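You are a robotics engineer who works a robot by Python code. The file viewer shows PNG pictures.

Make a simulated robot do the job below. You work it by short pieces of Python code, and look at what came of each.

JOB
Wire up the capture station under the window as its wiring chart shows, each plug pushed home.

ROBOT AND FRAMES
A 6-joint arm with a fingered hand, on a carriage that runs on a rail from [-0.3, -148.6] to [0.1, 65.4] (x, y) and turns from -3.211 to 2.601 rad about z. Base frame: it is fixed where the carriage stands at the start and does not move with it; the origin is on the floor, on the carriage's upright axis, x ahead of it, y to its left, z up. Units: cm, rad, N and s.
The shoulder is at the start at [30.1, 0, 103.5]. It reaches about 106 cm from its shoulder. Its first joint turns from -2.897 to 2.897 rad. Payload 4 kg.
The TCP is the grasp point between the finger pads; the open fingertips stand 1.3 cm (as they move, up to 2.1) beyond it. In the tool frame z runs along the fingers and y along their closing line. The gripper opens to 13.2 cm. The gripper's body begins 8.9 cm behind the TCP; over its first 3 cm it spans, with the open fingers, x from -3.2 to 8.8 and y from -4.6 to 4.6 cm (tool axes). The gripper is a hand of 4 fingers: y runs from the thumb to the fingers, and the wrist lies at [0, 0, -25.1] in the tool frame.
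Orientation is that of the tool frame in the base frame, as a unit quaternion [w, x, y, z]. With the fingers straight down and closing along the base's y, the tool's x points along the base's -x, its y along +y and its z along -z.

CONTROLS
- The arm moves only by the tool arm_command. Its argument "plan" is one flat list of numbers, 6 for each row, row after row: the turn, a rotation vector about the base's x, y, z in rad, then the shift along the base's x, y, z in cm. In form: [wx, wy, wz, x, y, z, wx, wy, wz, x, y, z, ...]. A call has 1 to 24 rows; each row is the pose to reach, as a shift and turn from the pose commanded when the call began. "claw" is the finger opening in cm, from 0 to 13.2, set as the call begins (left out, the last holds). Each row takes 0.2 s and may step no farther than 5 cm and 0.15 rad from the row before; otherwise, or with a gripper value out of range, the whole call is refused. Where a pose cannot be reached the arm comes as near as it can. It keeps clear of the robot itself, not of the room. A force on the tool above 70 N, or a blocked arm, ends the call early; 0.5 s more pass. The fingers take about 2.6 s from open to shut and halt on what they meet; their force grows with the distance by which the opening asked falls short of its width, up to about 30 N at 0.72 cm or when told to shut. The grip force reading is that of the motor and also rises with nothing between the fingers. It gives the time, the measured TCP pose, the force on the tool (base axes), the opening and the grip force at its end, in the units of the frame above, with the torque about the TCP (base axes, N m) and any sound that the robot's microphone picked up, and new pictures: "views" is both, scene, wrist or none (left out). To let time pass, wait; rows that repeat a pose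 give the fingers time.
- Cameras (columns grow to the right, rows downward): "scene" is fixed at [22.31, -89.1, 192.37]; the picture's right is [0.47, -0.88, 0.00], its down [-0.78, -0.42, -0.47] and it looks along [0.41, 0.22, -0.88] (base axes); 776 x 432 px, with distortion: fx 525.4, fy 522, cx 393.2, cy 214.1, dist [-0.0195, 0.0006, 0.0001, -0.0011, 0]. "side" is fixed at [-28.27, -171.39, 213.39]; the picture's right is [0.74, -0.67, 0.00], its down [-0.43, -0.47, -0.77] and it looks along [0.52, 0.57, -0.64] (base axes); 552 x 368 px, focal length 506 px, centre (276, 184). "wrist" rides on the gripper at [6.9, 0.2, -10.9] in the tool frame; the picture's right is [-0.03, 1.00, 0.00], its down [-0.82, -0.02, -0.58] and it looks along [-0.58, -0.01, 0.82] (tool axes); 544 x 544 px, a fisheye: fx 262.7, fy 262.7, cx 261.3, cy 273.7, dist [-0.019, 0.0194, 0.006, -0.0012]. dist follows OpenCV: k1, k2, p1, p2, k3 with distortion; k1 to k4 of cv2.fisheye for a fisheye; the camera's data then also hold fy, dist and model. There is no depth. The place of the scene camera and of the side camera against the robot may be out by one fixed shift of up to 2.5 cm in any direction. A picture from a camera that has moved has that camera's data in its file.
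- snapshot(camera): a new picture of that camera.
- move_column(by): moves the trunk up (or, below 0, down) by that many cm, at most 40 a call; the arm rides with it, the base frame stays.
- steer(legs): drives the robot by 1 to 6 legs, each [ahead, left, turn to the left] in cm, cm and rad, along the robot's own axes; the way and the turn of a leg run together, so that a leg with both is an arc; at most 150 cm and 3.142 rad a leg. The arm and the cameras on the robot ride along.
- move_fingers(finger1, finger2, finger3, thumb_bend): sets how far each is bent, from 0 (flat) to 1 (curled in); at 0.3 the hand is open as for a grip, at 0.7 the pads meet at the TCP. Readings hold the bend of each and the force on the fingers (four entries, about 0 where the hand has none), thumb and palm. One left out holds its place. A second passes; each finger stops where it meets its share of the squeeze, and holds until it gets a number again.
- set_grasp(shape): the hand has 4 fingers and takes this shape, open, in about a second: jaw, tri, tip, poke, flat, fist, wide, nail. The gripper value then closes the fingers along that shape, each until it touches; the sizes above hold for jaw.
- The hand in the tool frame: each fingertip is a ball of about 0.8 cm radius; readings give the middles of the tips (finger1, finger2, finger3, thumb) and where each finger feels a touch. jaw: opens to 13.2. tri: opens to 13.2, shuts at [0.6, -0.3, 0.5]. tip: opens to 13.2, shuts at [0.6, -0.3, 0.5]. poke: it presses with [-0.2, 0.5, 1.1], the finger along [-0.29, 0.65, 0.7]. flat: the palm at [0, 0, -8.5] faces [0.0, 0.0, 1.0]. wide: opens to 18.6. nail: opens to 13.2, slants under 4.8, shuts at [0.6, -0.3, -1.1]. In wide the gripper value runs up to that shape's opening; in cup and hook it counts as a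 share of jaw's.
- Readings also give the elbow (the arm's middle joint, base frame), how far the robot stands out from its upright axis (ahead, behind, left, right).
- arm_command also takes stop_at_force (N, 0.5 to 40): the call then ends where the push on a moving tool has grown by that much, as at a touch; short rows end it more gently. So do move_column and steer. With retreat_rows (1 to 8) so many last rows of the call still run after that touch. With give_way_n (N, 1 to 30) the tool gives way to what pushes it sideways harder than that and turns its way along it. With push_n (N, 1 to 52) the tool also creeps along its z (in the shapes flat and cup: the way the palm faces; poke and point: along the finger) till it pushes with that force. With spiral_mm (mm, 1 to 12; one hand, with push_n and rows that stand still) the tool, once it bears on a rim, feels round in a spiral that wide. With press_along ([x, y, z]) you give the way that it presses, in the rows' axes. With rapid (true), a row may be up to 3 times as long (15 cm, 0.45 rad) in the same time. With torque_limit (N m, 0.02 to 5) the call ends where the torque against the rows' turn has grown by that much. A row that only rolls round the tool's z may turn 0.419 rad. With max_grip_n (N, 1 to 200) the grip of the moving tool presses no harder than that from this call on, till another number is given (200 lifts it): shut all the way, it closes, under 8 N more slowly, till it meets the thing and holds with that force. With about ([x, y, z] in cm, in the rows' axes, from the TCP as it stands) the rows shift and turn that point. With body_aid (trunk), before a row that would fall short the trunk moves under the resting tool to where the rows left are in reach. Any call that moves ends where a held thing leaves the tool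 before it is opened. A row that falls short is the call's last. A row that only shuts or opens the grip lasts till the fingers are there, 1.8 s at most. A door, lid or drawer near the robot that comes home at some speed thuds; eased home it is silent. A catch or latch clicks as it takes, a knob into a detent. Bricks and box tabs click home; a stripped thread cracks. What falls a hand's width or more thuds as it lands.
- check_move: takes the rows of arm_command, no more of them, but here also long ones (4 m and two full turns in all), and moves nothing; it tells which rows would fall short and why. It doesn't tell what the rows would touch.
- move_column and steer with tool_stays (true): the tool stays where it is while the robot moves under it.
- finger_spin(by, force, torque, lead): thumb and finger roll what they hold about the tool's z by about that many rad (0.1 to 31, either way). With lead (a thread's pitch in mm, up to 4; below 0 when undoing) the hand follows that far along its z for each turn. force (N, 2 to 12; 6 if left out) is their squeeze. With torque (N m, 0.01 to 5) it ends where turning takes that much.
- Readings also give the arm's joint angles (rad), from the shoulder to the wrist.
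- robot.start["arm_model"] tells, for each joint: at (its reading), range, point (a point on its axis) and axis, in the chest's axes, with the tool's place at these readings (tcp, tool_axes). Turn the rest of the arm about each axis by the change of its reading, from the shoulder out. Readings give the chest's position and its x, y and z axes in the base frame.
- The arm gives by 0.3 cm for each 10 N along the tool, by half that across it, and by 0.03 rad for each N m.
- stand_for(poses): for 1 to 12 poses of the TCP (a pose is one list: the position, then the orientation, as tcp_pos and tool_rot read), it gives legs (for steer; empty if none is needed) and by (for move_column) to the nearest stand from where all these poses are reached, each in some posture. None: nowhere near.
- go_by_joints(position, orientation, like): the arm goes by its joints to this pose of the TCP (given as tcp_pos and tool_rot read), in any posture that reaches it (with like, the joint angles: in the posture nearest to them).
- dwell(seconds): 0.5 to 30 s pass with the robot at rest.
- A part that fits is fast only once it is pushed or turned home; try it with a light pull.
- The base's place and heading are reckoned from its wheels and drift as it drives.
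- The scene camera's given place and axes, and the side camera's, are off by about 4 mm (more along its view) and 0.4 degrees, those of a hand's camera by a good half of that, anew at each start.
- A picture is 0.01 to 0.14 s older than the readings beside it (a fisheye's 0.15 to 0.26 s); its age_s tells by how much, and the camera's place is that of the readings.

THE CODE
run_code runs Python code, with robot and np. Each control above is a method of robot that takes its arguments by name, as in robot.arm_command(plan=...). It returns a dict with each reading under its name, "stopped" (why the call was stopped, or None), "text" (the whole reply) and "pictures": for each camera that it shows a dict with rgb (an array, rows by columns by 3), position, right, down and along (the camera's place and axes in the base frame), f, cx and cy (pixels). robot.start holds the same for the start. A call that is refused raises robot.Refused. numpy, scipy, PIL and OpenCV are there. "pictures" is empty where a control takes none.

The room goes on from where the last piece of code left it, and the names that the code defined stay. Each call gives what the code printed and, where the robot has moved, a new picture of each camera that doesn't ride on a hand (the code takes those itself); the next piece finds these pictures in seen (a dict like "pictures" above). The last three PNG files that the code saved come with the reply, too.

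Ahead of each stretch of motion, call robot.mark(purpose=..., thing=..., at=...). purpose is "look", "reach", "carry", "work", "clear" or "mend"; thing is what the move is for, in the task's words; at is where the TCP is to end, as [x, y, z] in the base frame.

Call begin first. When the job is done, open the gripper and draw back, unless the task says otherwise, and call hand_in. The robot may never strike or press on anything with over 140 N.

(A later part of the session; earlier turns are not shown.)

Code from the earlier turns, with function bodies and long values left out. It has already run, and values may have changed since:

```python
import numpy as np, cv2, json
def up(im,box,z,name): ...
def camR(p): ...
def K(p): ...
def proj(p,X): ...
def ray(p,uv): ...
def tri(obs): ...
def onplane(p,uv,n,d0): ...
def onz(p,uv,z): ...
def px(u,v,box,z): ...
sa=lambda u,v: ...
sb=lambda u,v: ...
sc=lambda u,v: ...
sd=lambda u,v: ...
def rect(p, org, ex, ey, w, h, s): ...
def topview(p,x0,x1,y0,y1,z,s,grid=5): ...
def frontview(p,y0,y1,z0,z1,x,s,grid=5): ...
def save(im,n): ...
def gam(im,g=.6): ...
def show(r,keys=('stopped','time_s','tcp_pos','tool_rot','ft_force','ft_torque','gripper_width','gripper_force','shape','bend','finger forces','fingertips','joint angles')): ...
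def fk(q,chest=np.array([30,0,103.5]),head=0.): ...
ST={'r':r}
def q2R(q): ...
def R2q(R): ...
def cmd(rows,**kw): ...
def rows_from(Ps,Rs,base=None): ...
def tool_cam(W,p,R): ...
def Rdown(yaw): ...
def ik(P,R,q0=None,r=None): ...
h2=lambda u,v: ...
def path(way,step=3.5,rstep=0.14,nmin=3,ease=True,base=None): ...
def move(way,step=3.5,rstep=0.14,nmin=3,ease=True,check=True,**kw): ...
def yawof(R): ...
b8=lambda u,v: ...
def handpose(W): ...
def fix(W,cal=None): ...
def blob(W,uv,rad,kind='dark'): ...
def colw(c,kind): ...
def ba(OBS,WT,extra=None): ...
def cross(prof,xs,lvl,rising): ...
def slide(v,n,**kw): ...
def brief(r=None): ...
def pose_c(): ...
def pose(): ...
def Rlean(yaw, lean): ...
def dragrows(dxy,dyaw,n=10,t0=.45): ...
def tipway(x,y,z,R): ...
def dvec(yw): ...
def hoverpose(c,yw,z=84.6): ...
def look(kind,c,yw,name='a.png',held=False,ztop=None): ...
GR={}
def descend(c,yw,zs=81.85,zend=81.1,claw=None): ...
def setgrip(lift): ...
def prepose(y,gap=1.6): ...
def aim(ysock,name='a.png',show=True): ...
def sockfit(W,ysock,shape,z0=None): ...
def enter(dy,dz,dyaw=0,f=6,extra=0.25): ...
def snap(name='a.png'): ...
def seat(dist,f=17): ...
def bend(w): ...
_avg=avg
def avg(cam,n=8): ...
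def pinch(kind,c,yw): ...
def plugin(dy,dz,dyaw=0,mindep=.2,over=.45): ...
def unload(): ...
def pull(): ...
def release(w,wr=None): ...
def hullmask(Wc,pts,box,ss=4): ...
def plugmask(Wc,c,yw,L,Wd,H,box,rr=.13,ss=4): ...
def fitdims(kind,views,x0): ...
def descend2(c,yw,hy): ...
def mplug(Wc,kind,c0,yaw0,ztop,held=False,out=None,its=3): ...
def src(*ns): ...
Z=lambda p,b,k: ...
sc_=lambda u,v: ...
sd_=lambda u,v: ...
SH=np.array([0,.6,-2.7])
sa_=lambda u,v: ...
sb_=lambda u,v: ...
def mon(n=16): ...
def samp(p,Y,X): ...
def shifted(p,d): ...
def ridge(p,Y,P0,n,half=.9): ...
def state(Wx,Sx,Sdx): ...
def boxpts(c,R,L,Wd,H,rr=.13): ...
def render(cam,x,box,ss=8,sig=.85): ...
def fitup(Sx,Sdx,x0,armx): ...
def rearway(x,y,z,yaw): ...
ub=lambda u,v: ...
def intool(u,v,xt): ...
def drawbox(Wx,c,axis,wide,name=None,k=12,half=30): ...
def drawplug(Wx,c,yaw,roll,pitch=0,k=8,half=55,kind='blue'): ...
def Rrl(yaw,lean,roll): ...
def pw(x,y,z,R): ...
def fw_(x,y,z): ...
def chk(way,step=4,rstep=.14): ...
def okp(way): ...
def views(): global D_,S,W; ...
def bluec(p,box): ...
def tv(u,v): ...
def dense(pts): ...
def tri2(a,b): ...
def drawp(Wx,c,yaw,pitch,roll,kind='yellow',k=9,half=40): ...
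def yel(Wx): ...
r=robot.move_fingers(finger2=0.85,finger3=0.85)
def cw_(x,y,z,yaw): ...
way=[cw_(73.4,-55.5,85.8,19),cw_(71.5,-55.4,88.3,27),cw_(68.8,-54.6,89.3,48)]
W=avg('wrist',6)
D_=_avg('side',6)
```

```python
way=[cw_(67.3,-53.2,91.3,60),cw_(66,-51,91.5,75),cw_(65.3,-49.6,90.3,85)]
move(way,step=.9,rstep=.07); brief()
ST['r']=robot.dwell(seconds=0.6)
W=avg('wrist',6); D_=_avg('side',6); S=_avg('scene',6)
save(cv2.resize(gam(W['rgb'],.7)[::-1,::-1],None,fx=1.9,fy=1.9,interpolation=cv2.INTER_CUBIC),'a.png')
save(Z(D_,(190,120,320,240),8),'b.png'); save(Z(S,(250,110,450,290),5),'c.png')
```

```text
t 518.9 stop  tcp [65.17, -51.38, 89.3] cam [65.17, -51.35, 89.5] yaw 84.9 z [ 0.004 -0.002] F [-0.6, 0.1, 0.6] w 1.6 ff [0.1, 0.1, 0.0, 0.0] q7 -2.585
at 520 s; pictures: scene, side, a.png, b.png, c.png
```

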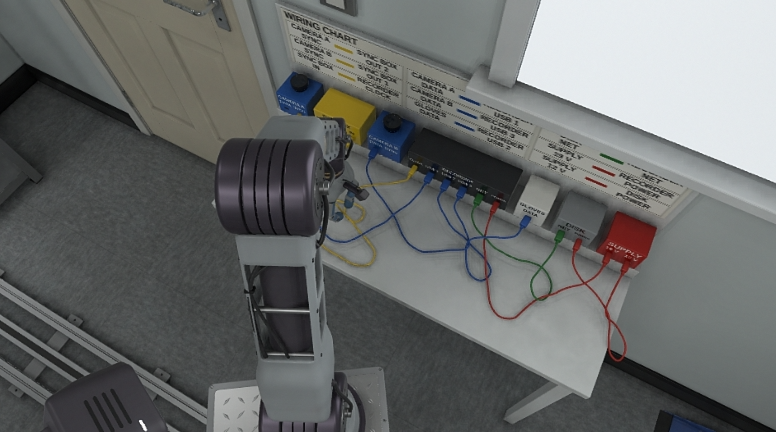

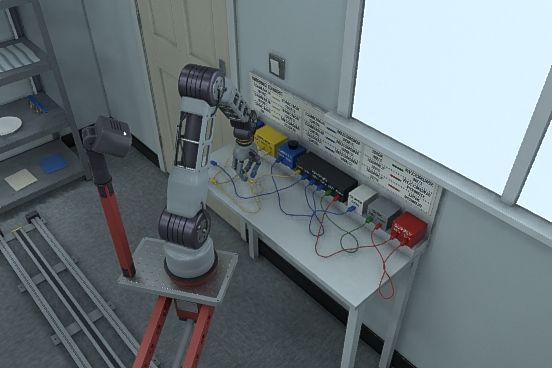

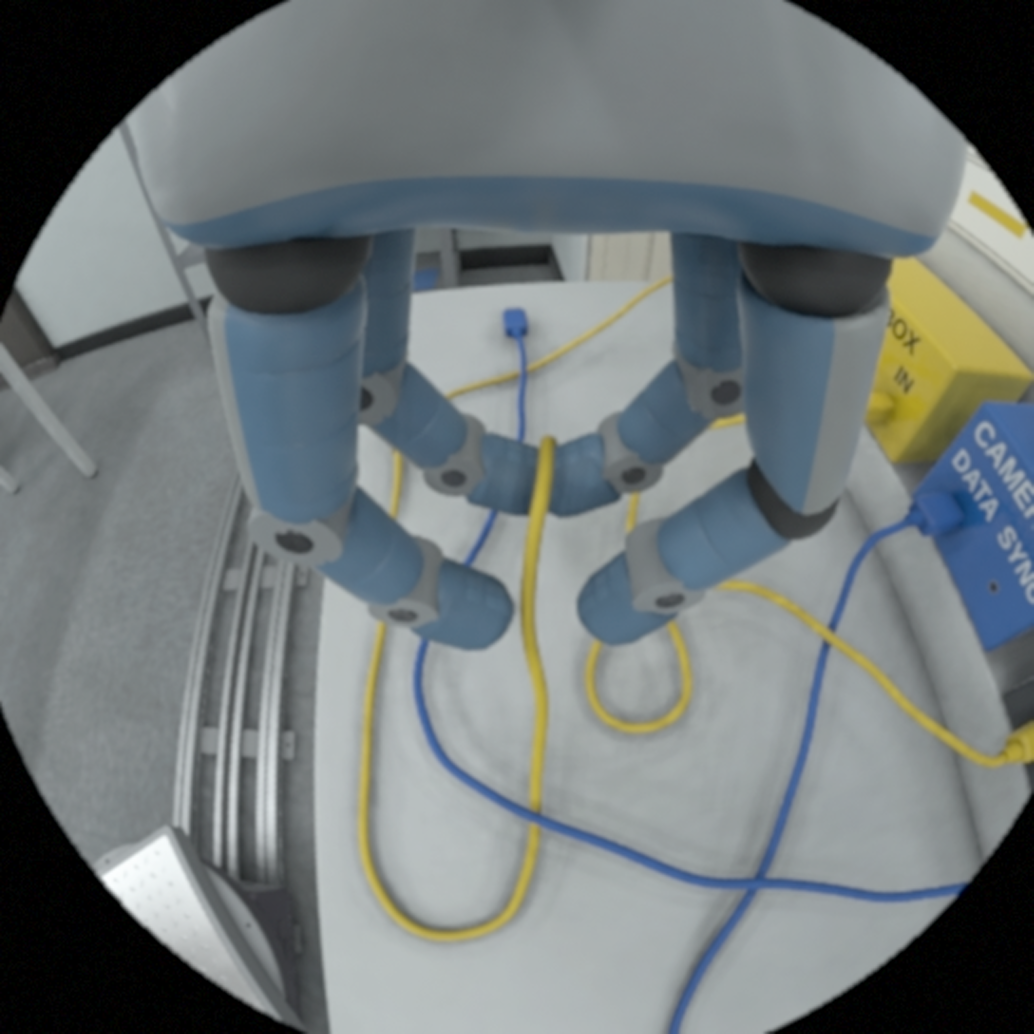

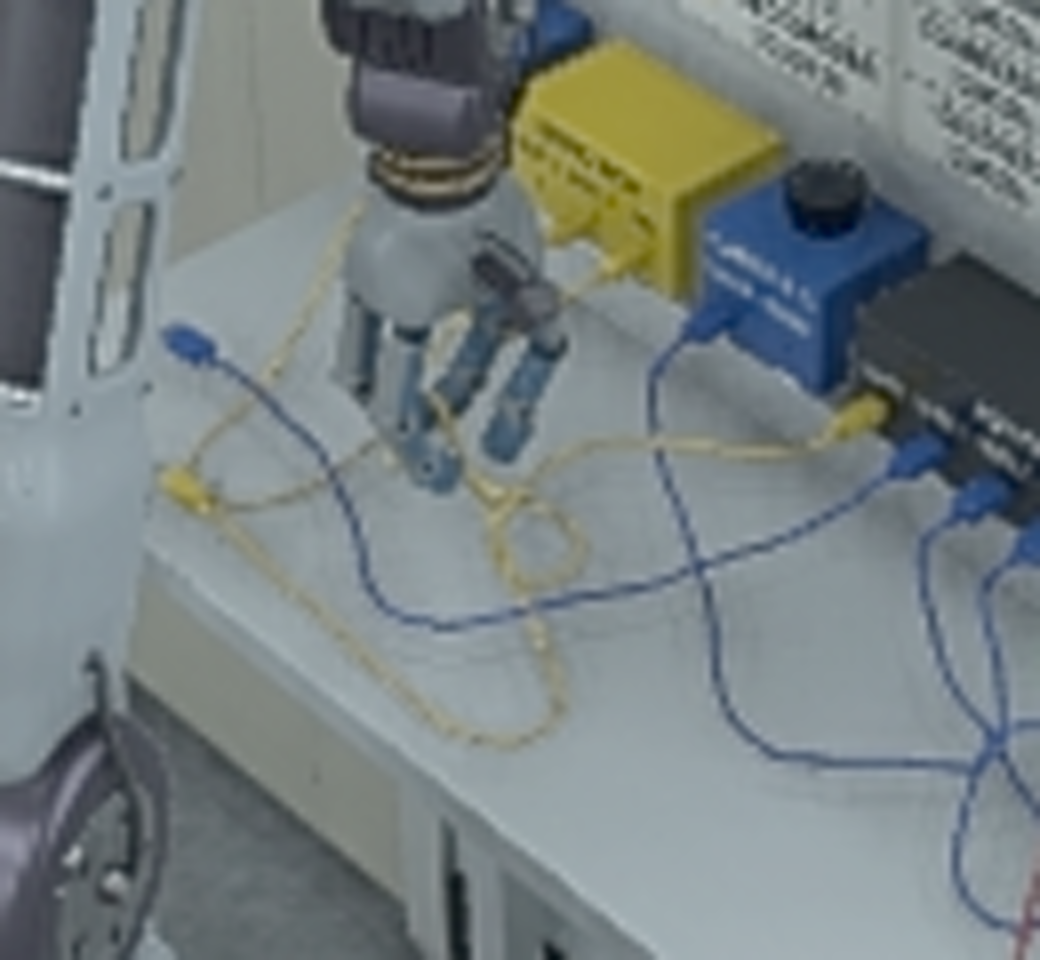

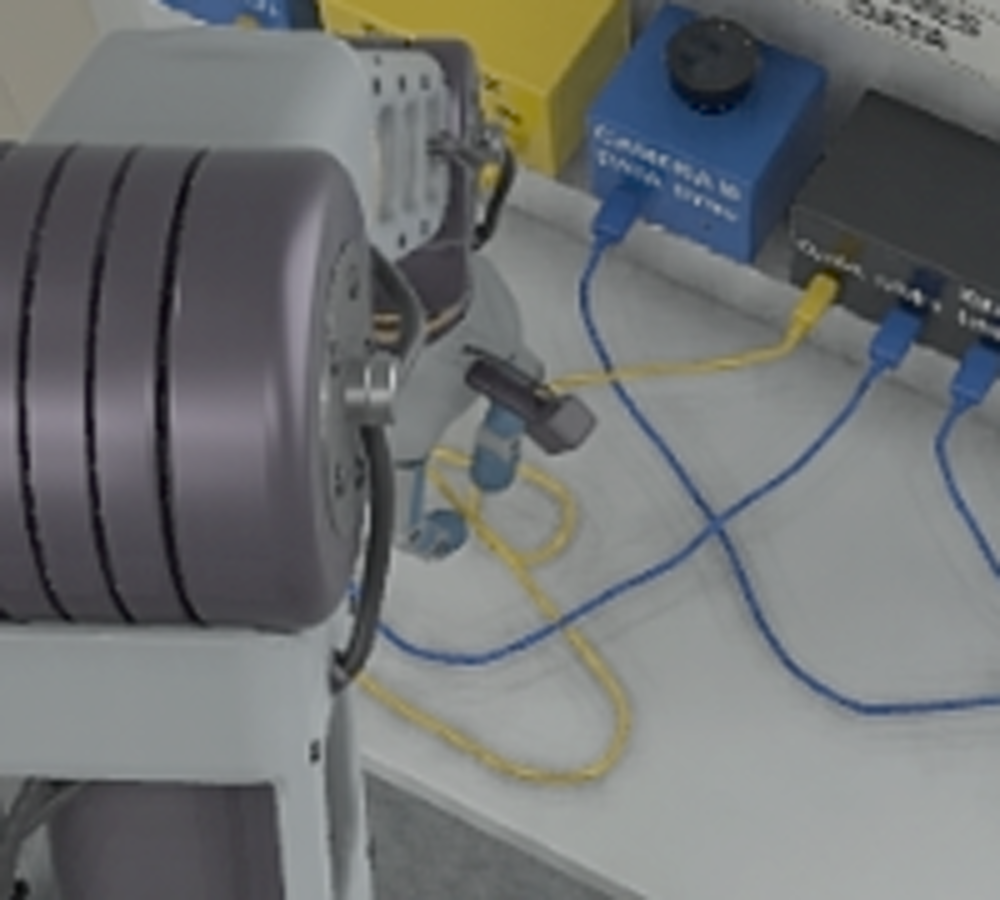

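```python
print(tri([(shifted(D_,SH),(238.3,175.8)),(fix(W),(544-545/1.9,544-470/1.9))]))
way=[cw_(65.25,-49.8,87.6,85),cw_(65.1,-51.0,85,85),cw_(64.9,-52.2,83.3,85)]
move(way,step=.9,rstep=.07); brief()
ST['r']=robot.dwell(seconds=0.5)
W=avg('wrist',6)
save(cv2.resize(gam(W['rgb'],.7)[::-1,::-1],None,fx=1.9,fy=1.9,interpolation=cv2.INTER_CUBIC),'a.png')
save(gam(topview(fix(W),54,78,-62,-34,80.6,40,grid=2),.7),'b.png')
```

```text
(array([ 66.12891172, -44.89639419,  84.14331401]), [0.21, 0.21])
t 522.1 stop  tcp [64.79, -54.08, 82.55] cam [64.83, -53.98, 82.38] yaw 85.4 z [ 0.003 -0.   ] F [-0.2, -0.2, -0.7] w 1.6 ff [0.1, 0.0, 0.0, 0.0] q7 -2.642
at 523 s; pictures: scene, side, a.png, b.png
```

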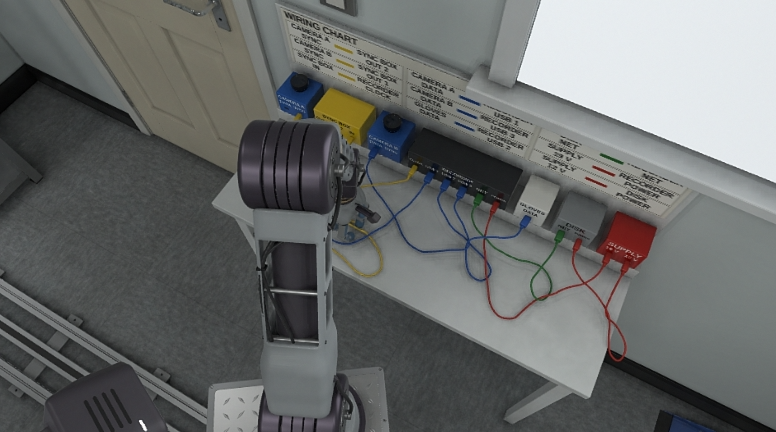

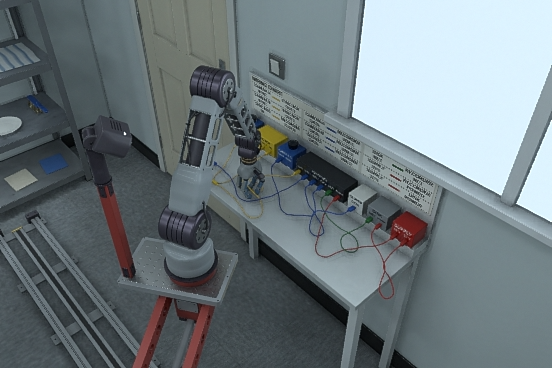

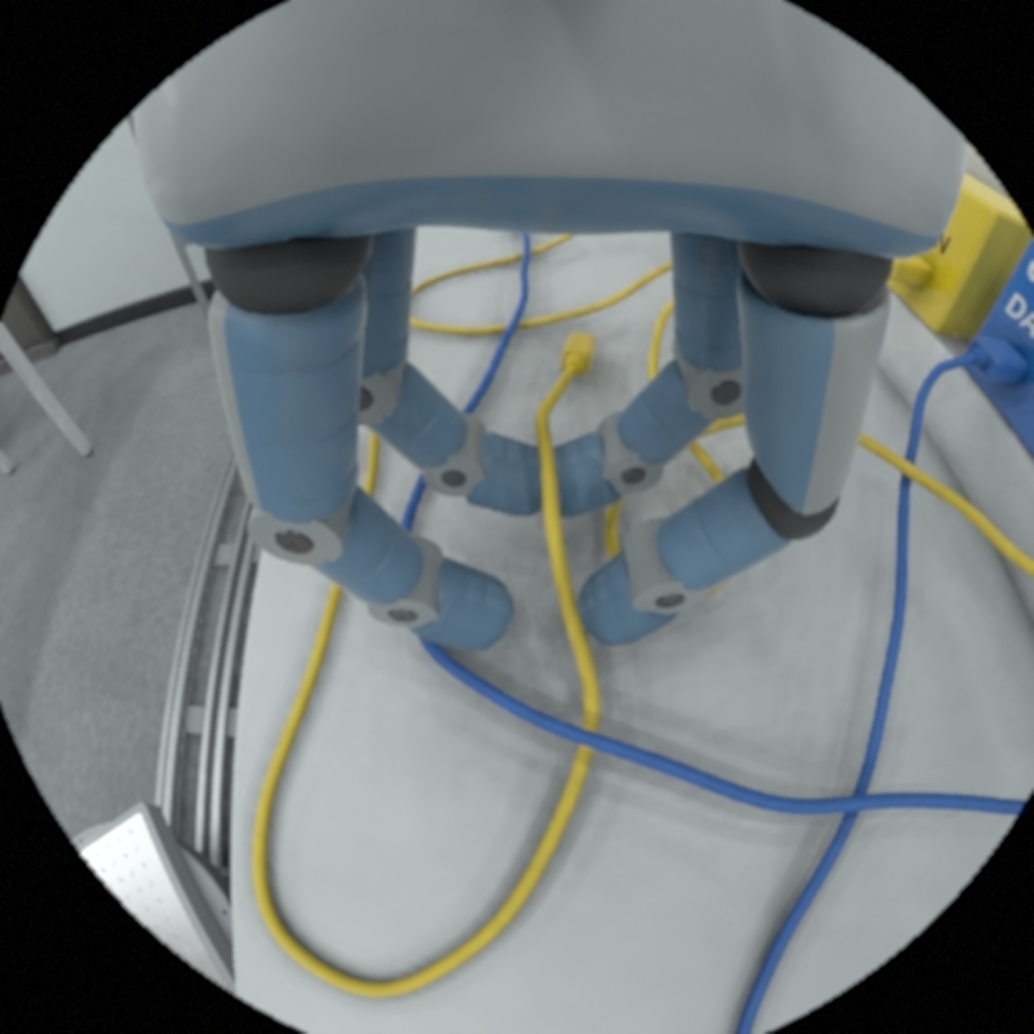

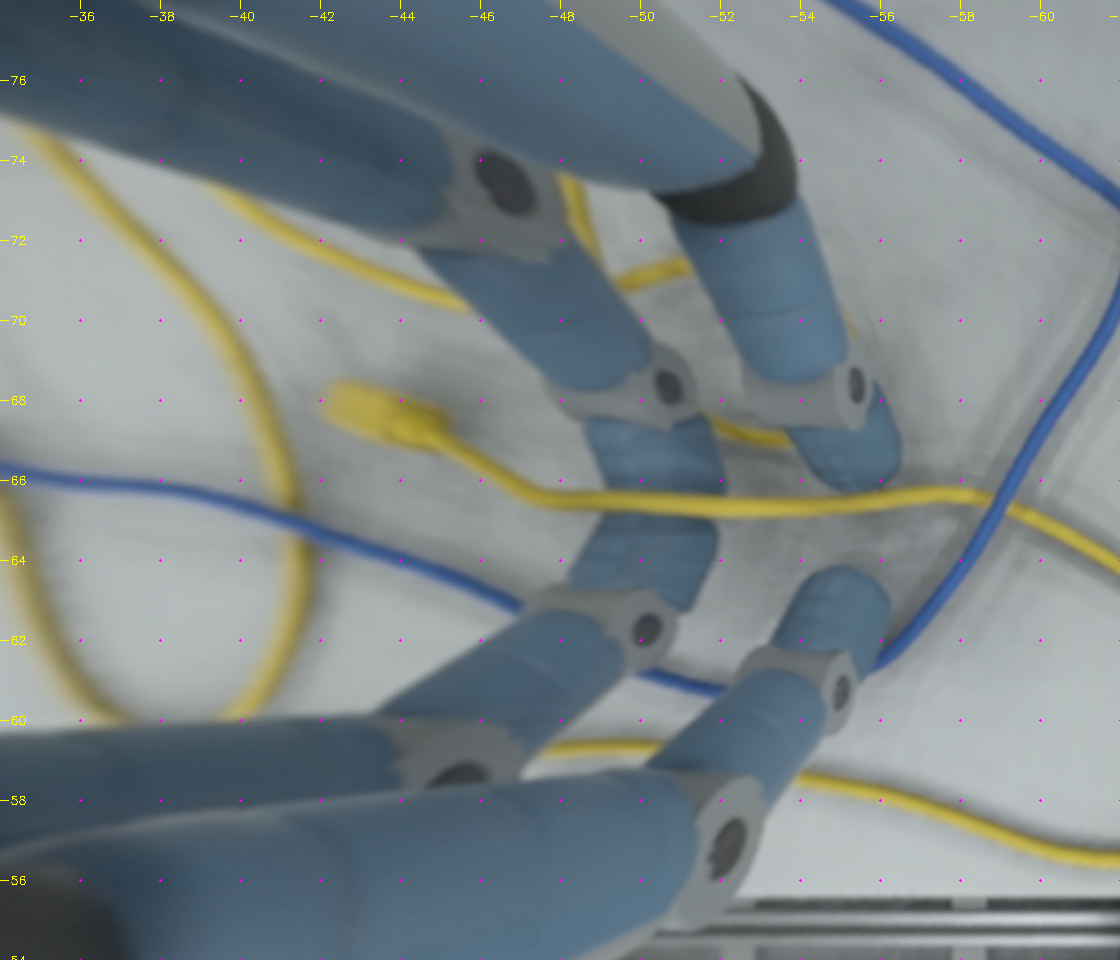

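```python
slide([-.9,-1.3,-.3],4); brief()
c=np.array([66.9,-45.3,81.1]); yw=np.radians(72); BACK=2.25
P,R=hoverpose(c,yw,84.6); p0,R0=pose()
robot.mark(purpose='reach',thing='yellow plug for CAMERA B SYNC',at=[float(v) for v in P])
r=robot.move_fingers(finger2=bend(2.2),finger3=bend(2.2)); ST['r']=r
move([(p0+[.1,.5,2.2],R0),(P+[-.3,-1.5,.4],R),(P,R)],step=1.6,rstep=.07,claw=2.0); brief()
ST['r']=robot.dwell(seconds=0.5)
W,c,yw=look('yellow',c,yw)
```

```text
t 523.7 stop  tcp [63.91, -55.12, 82.27] cam [63.8, -55.16, 82.16] yaw 85.4 z [ 0.003 -0.   ] F [0.4, -0.7, 0.8] w 1.59 ff [0.0, 0.0, 0.0, 0.0] q7 -2.66 
t 526.8 stop  tcp [66.19, -47.57, 84.53] cam [66.21, -47.52, 84.49] yaw 72.2 z [0.002 0.001] F [0.2, 0.9, -0.5] w 2.02 ff [0.1, 0.1, 0.1, 0.0] q7 -2.306 
plug [ 67.32 -44.76  81.1 ] yaw 70.6 w [1.11, 1.15]
at 527 s; pictures: scene, side, a.png
```

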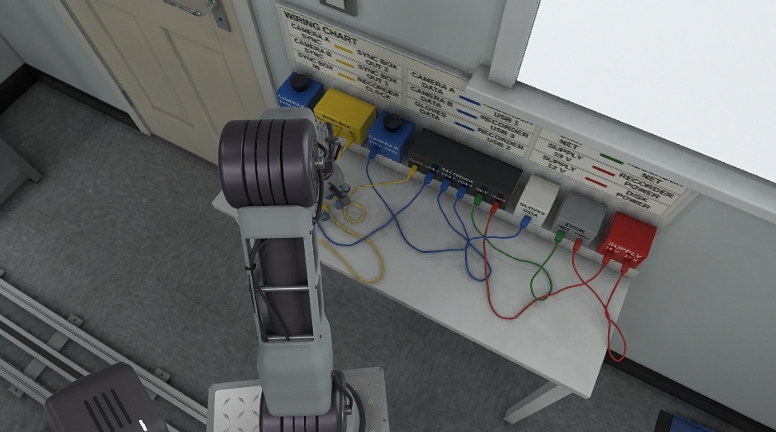

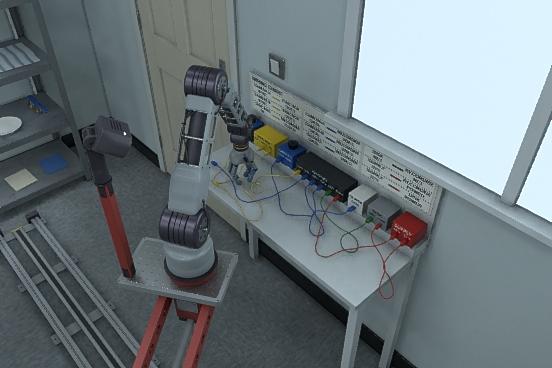

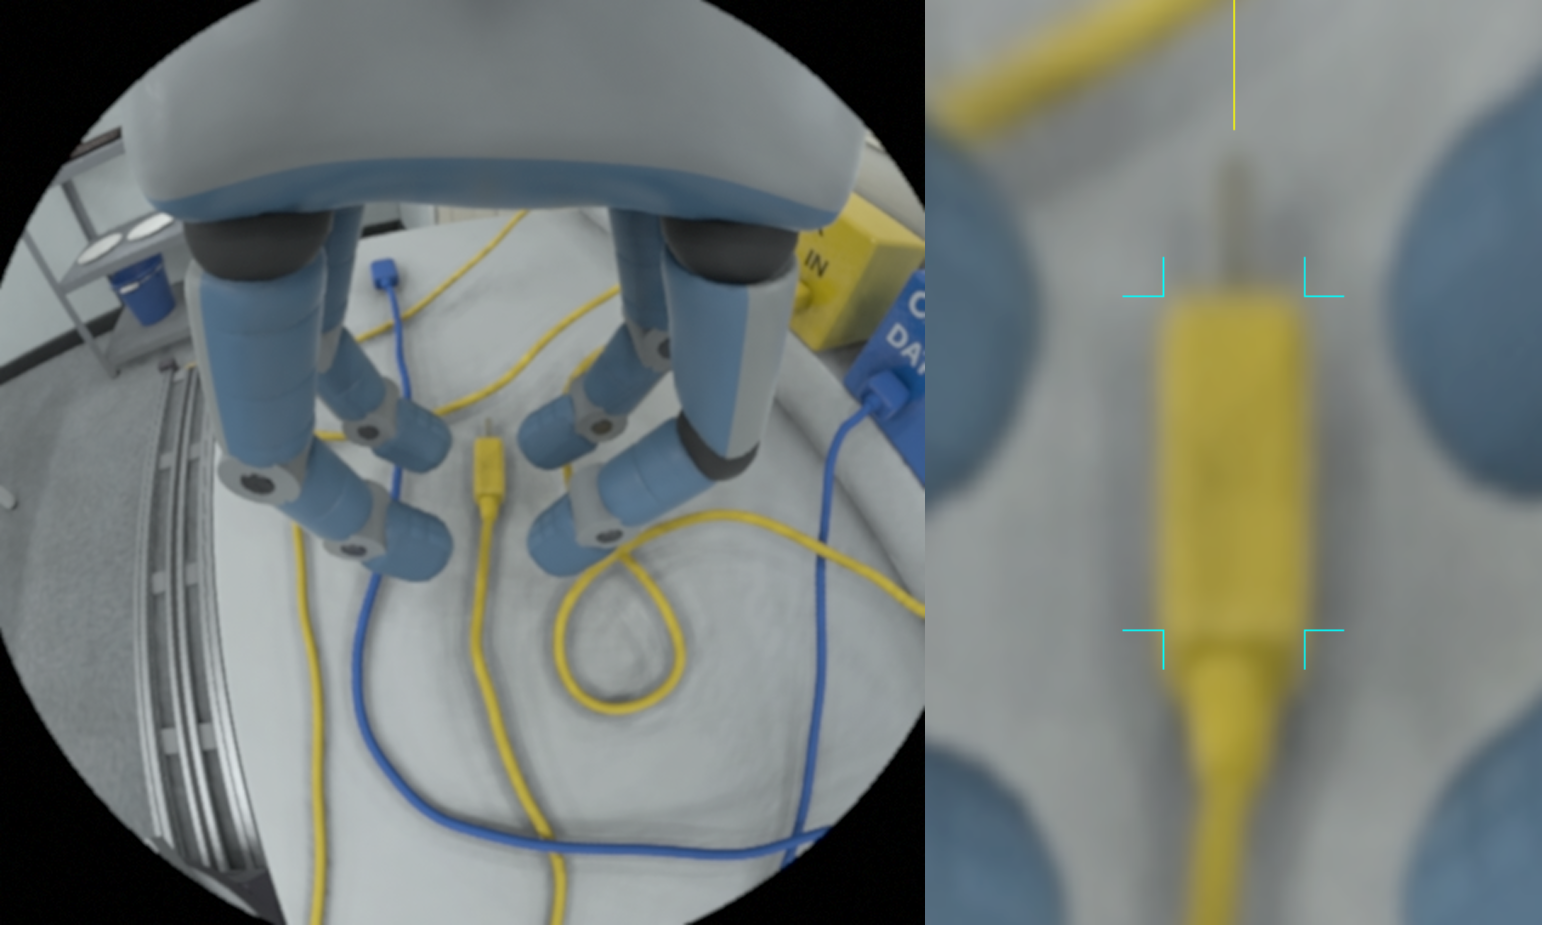

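```python
descend(c,yw); unload(); ok=pinch('yellow',c,yw); print(ok)
```

```text
t 530.5 stop stopped in row 14: the force on the tool changed by as much  tcp [66.67, -46.8, 81.52] cam [66.64, -46.98, 81.36] yaw 70.5 z [0.002 0.001] F [0.4, 0.4, 0.3] w 2.03 ff [0.1, 0.3, 0.0, 0.0] q7 -2.269 
touch [None, [-1.46, 1.73, 1.45], None, None]
t 531.4 stop  tcp [66.68, -46.8, 81.51] cam [66.65, -46.97, 81.35] yaw 70.5 z [0.002 0.001] F [-0.16, 0.05, 0.11] w 2.05 ff [0.0, 9.1, 9.2, 0.0] q7 -2.269 
[[1.79, 1.77, 0.61], [-1.74, 1.04, 0.31], [-1.88, -1.06, 0.26], [1.88, -1.82, 0.49]] [None, [-1.88, 0.64, 0.25], [-1.85, -0.61, 0.29], None]
before [-2.24  0.04  0.35] dyaw -0.2 after [-2.35 -0.    0.35] dyaw 0.0 [1.12, 1.11]
zpick 81.44 lift 0.12
grip [-2.23  0.    0.22] zaxis 0.77 dyaw -0.0
True
at 531 s; pictures: scene, side, c.png
```

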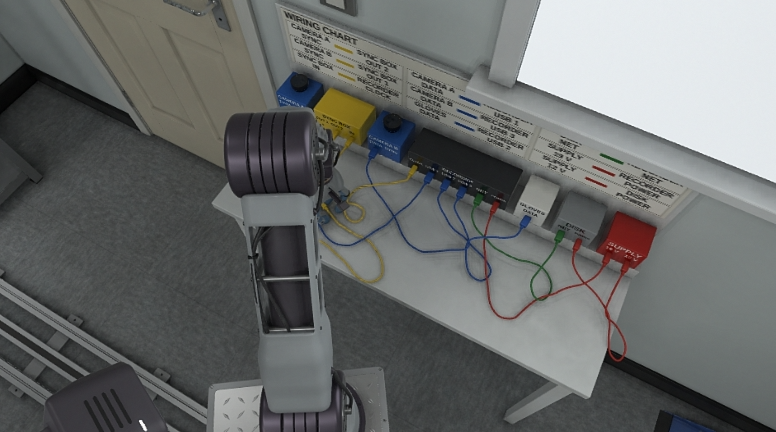

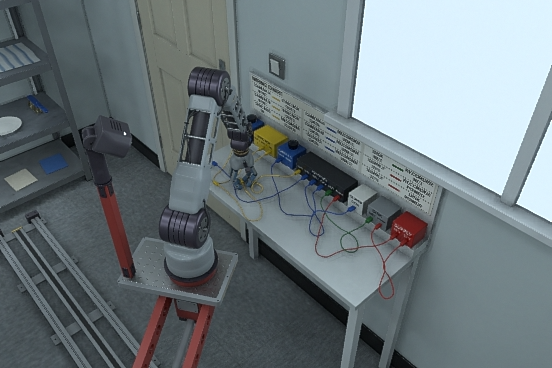

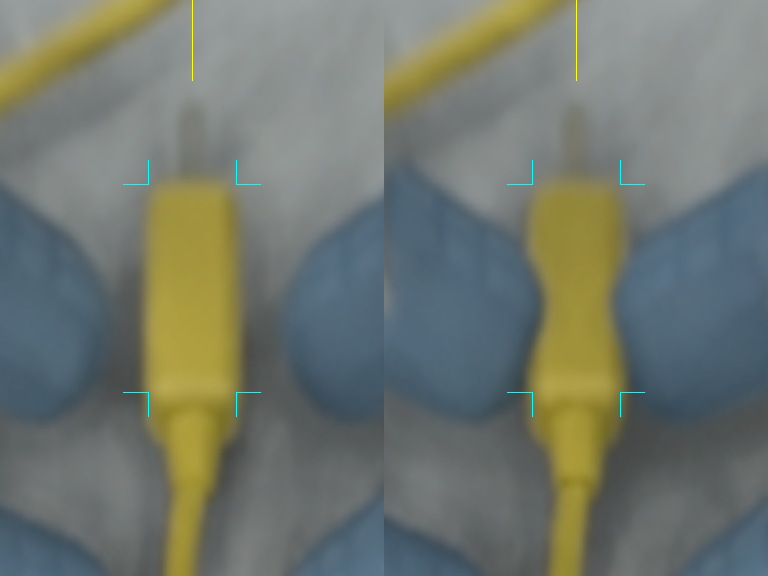

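```python
P,R=prepose(-54.68,1.5); p0,R0=pose(); print(P)
robot.mark(purpose='carry',thing='yellow plug to CAMERA B SYNC',at=[float(v) for v in P])
way=[(p0+[0.2,0.1,2.0],R0),(np.array([70.3,-48.3,86.8]),Rdown(np.radians(48))),(np.array([74.4,-52.4,87.8]),Rdown(np.radians(17))),(P+[-1.2,0.05,0.1],R),(P,R)]
move(way,step=2.0,rstep=.11); brief()
ST['r']=robot.dwell(seconds=0.5)
W=aim(-54.68); ys,zs=sockfit(W,-54.68,(.4,None))
```

```text
[ 78.11815517 -54.68448963  86.90614454]
t 534.4 stop  tcp [78.1, -54.69, 86.92] cam [78.03, -54.81, 86.93] yaw 0.0 z [-0.004  0.002] F [0.2, -0.1, -0.1] w 2.05 ff [0.0, 9.2, 9.2, 0.1] q7 -1.271 
in tool [-2.2  -0.03  0.21] was [-2.23  0.    0.22] plug yaw -0.3 [1.06, 1.08]
tip [ 83.1  -54.73  86.13] hand [ 78.1  -54.68  86.89] [ 78.1  -54.68  86.89]
socket y -54.62 z(on XF) 86.30 score 590
at 535 s; pictures: scene, side, a.png, b.png
```

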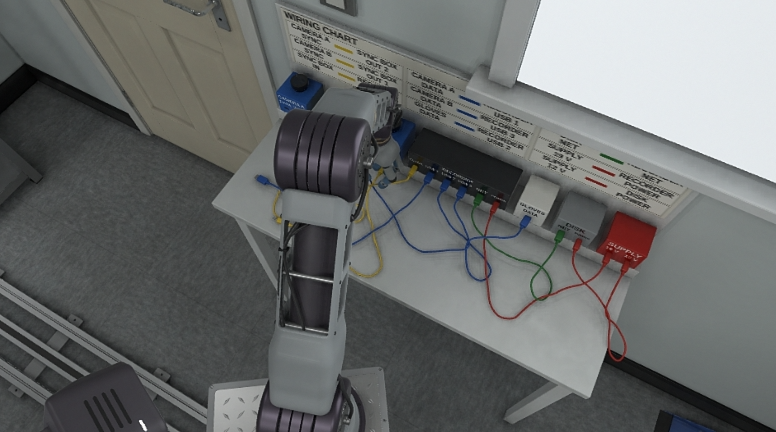

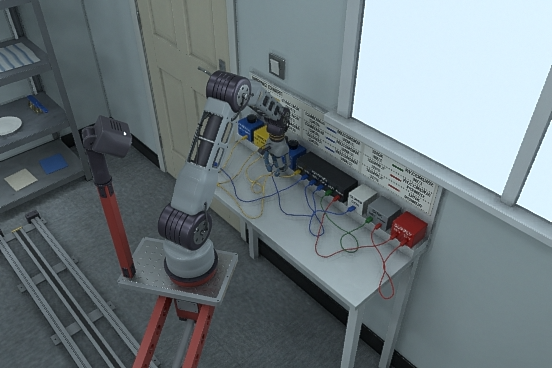

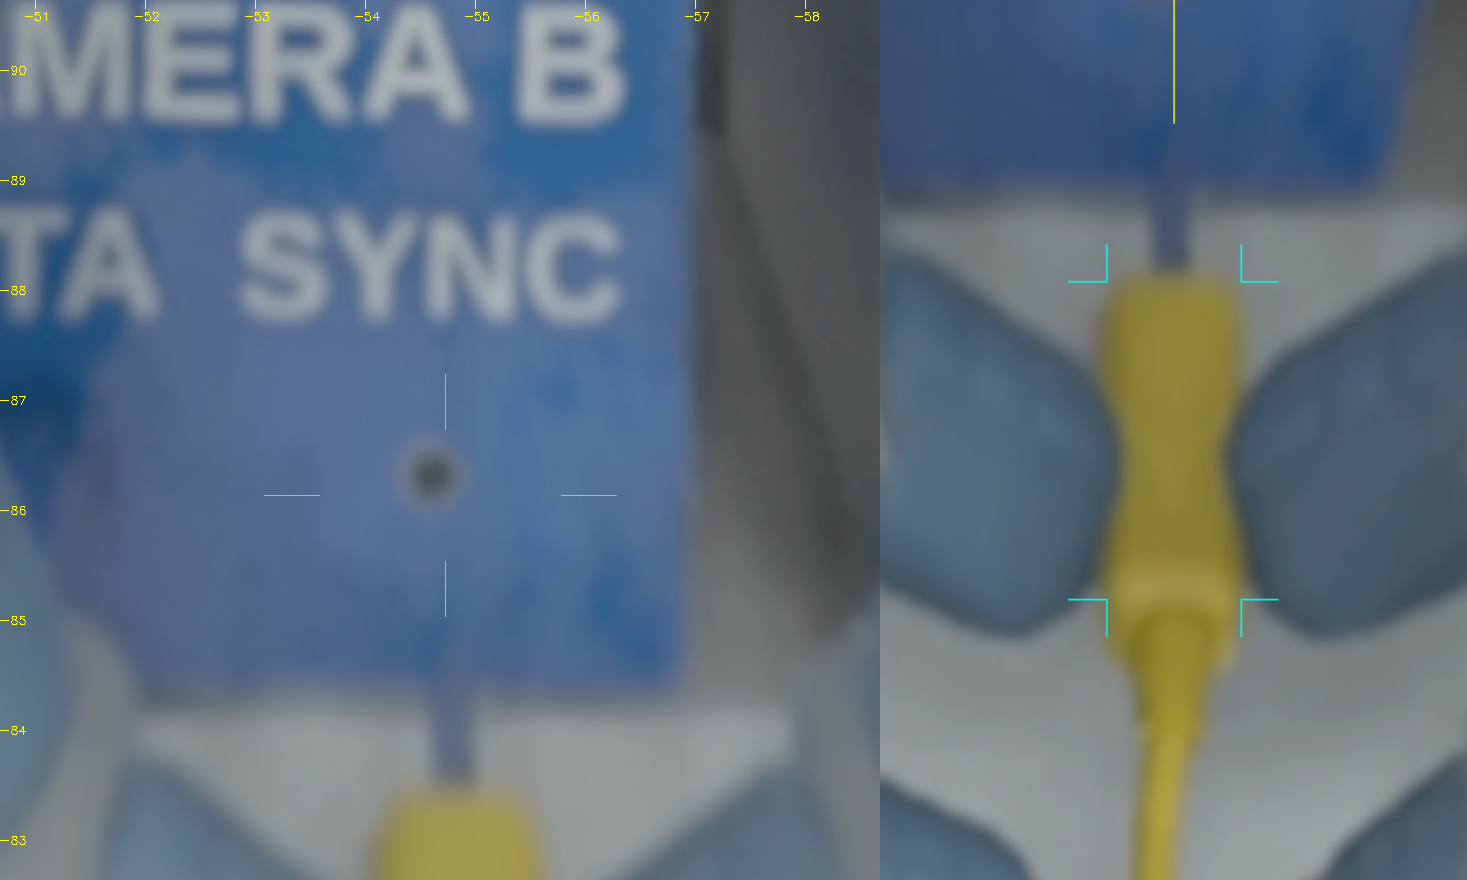

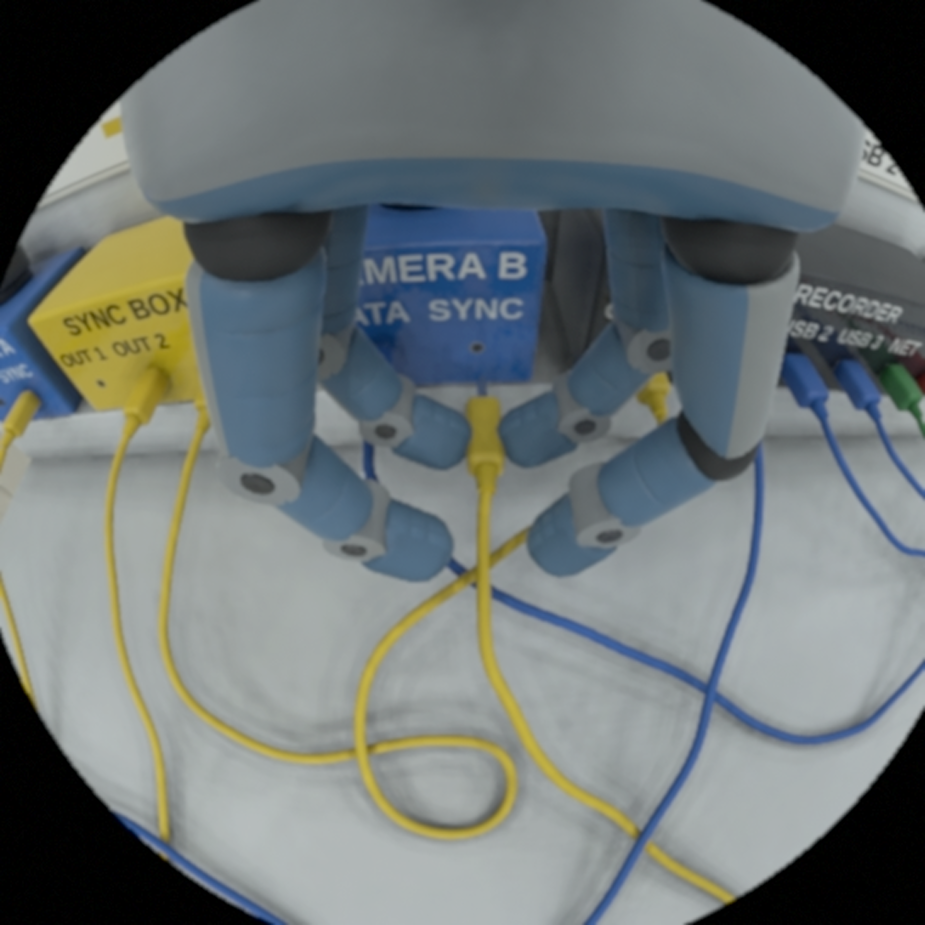

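```python
p0,_=pose()
robot.mark(purpose='work',thing='yellow plug into CAMERA B SYNC',at=[float(p0[0]+3.0),float(p0[1]+.1),float(p0[2])])
ok=plugin(ys-GR['tip'][1],(zs-GR['tip'][2])-.17,0,mindep=.35,over=.45); print(ok)
```

```text
t 539.0 stop stopped in row 16: the force on the tool changed by as much  tcp [80.58, -54.68, 86.98] cam [80.58, -54.52, 86.96] yaw -0.3 z [-0.004  0.002] F [-2.6, -0.6, 0.1] w 2.05 ff [0.0, 9.3, 9.4, 0.0] q7 -1.274 
gap was 1.55 depth 0.93 of 1.50
t 541.4 stop  tcp [81.12, -54.48, 86.85] cam [81.28, -54.6, 86.9] yaw -0.5 z [-0.012  0.002] F [-12.8, 0.1, 2.0] w 2.05 ff [0.1, 9.9, 10.1, 0.0] q7 -1.278 HEARD snap
depth 1.55 [-12.8, 0.1, 2.0]
t 542.2 stop  tcp [80.97, -54.53, 86.95] cam [81.08, -54.53, 86.87] yaw -0.3 z [-0.002  0.004] F [2.5, 0.51, -0.59] w 2.05 ff [0.0, 10.0, 9.8, 0.0] q7 -1.276 
True
at 542 s; pictures: scene, side, a.png, b.png
```

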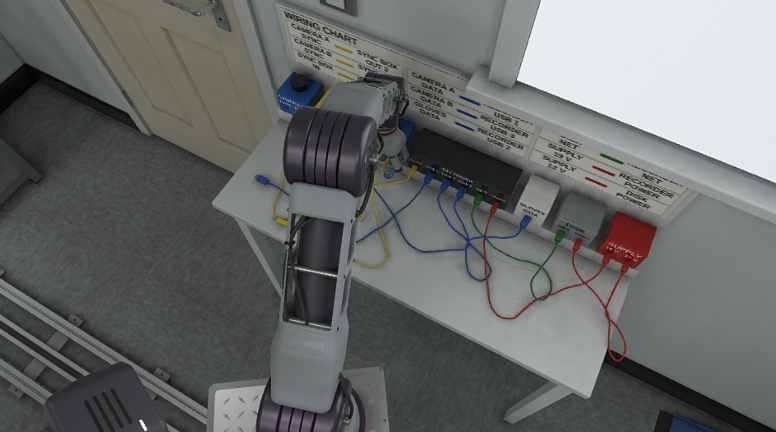

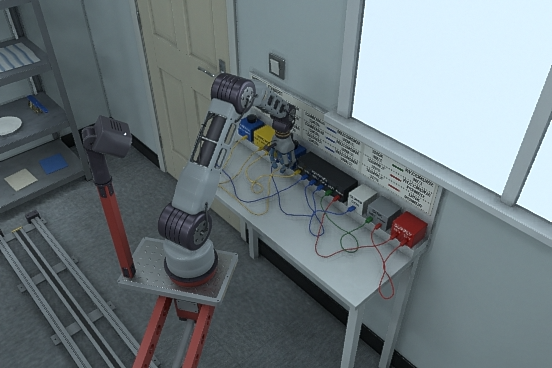

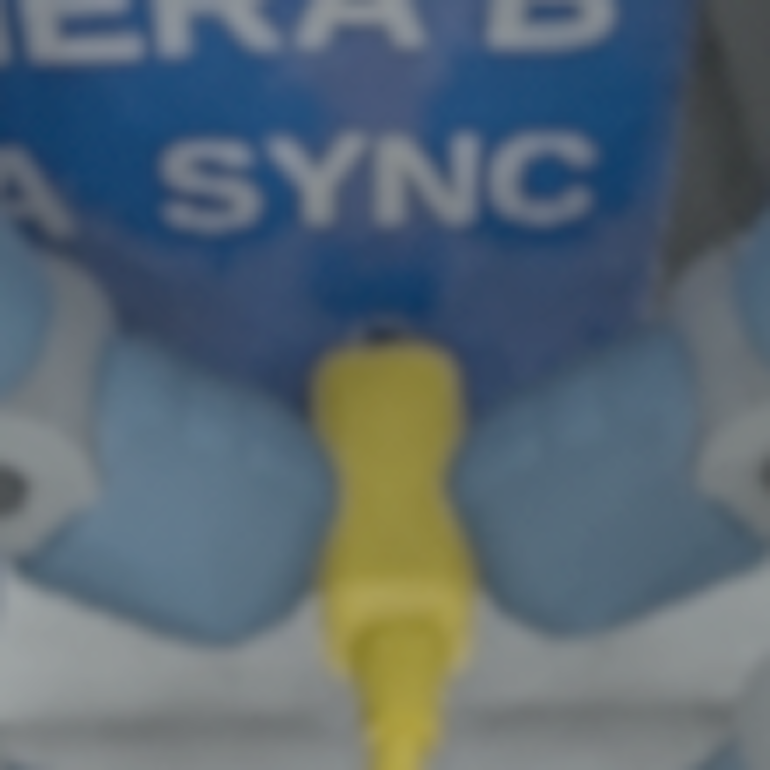

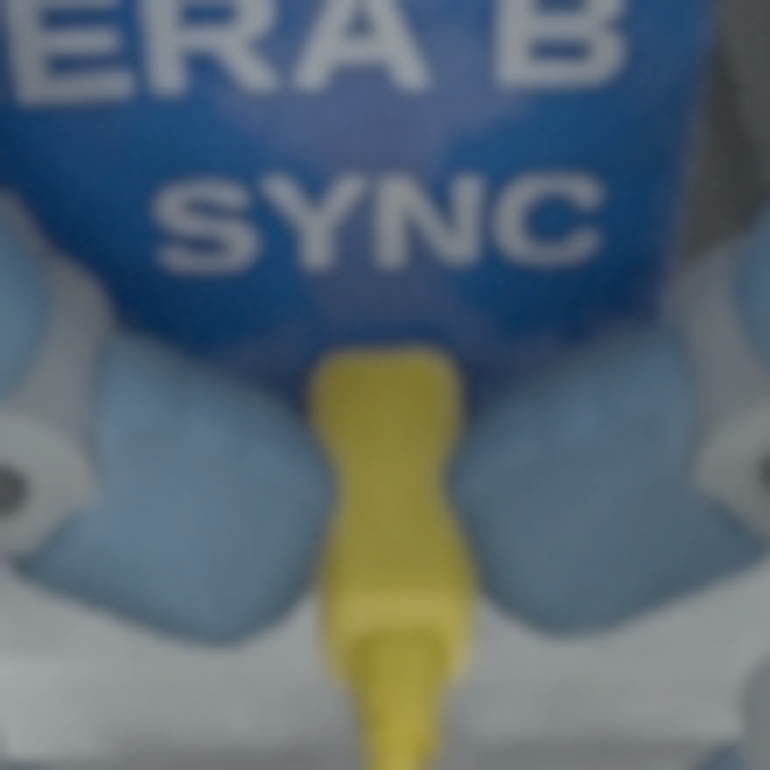

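```python
S=_avg('scene',8); D_=_avg('side',8); W=avg('wrist',4)
save(gam(topview(shifted(S,SH),52,86,-70,-18,80.5,24,grid=2),.7),'a.png')
save(gam(topview(shifted(D_,SH),52,86,-70,-18,80.5,24,grid=2),.7),'b.png')
```

```text
at 542 s; pictures: a.png, b.png
```

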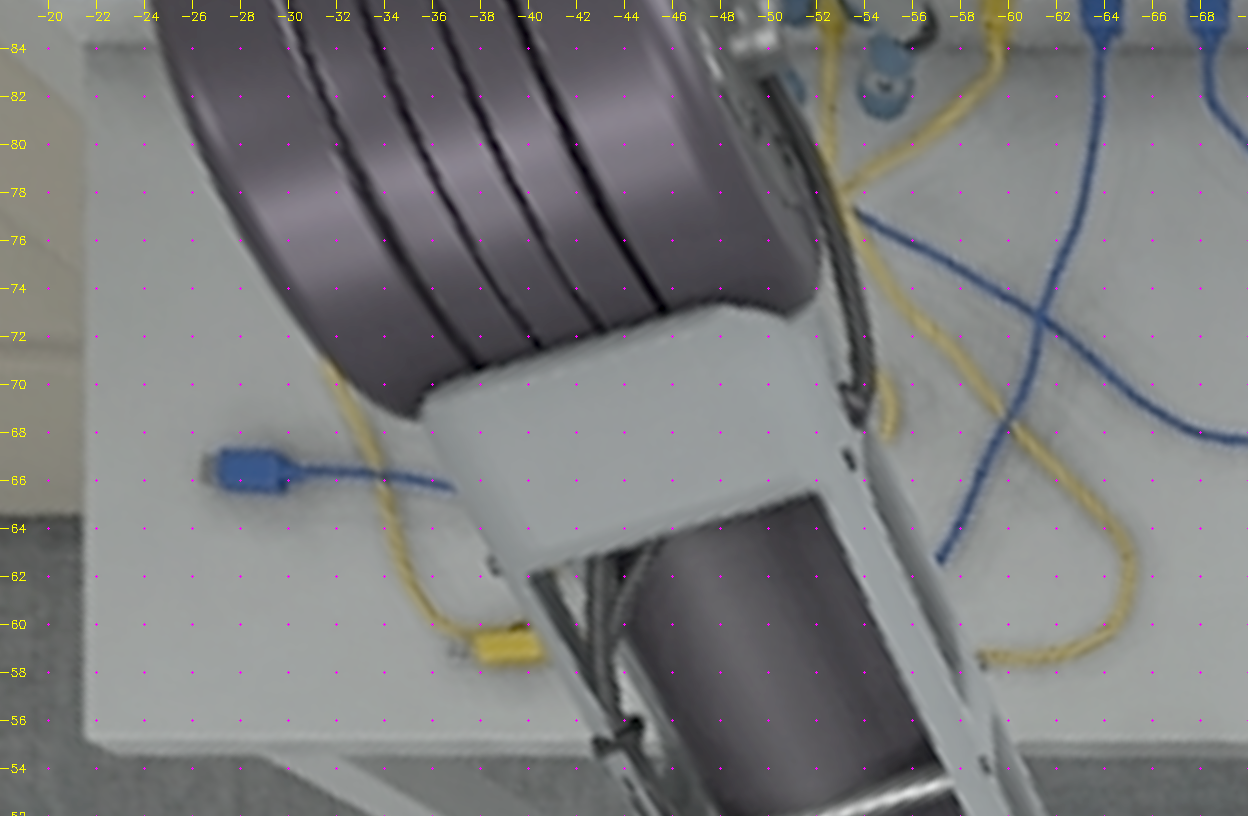

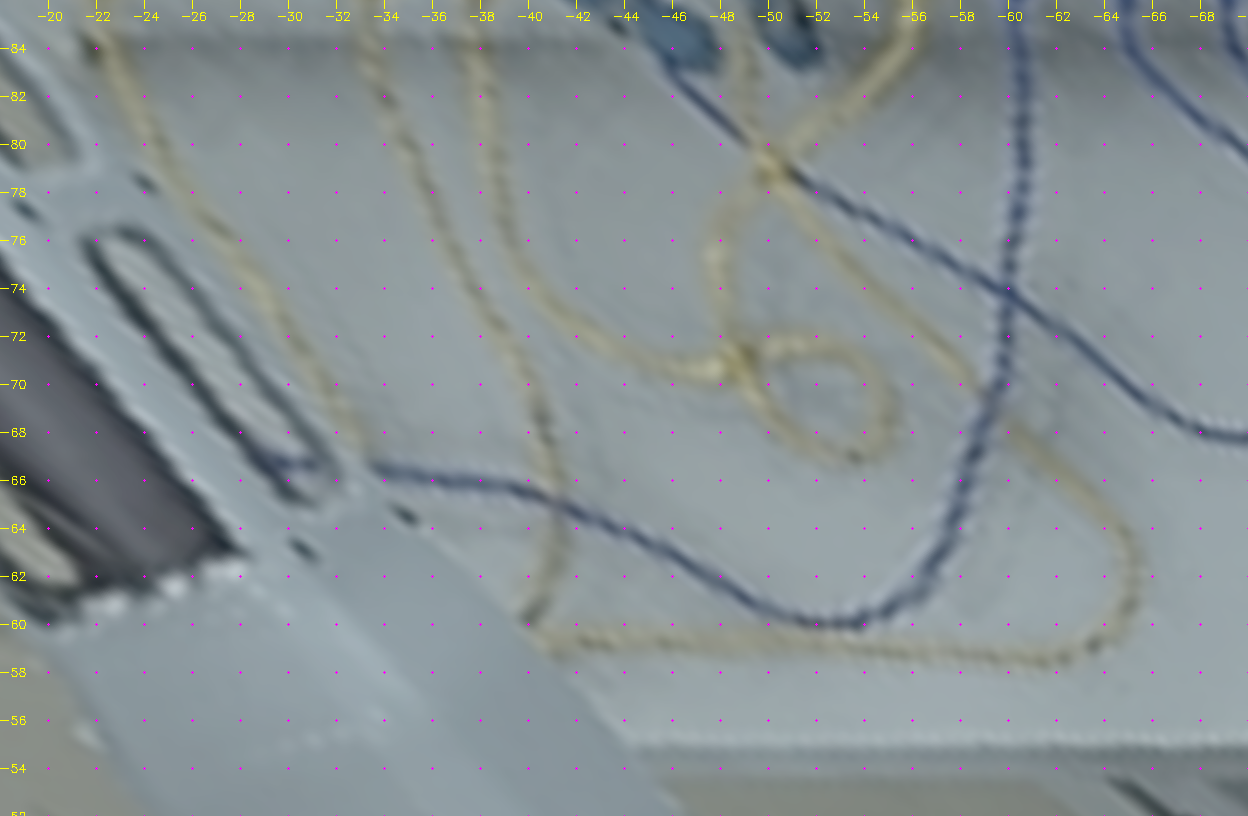

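```python
p0,R0=pose()
robot.mark(purpose='clear',thing='yellow plug in CAMERA B SYNC',at=[float(p0[0]-3.2),float(p0[1]),float(p0[2]+3.8)])
release(1.95)
c=np.array([66.3,-28.3,80.9]); yw=np.radians(90); BACK=2.15
P,R=hoverpose(c,yw,84.6)
robot.mark(purpose='reach',thing='blue plug for CAMERA A DATA',at=[float(v) for v in P])
way=[(p0+[-.3,0,2],R0),(p0+[-3.2,.8,3.8],Rdown(np.radians(4))),(np.array([72,-44,91]),Rdown(np.radians(42))),(P+[.8,-2.2,2.6],Rdown(np.radians(82))),(P,R)]
move(way,step=3.2,rstep=.12,claw=2.45); brief()
ST['r']=robot.dwell(seconds=0.5)
W,c,yw=look('blue',c,yw)
```

```text
t 543.5 stop  tcp [81.0, -54.51, 86.89] cam [80.93, -54.67, 86.76] yaw -0.3 z [-0.004  0.002] F [0.64, -0.04, 0.2] w 2.05 ff [0.0, 0.0, 0.0, 0.0] q7 -1.276 
[[1.79, 1.77, 0.61], [-1.77, 1.45, 0.52], [-1.82, -1.79, 0.48], [1.88, -1.82, 0.49]]
t 547.0 stop  tcp [66.38, -30.42, 84.62] cam [66.24, -30.42, 84.66] yaw 90.2 z [-0.003  0.003] F [-0.5, 0.4, 0.3] w 2.44 ff [0.0, 0.0, 0.0, 0.0] q7 -2.372 
plug [ 66.28 -28.19  80.88] yaw 86.6 w [1.64, 1.66]
at 547 s; pictures: scene, side, a.png
```

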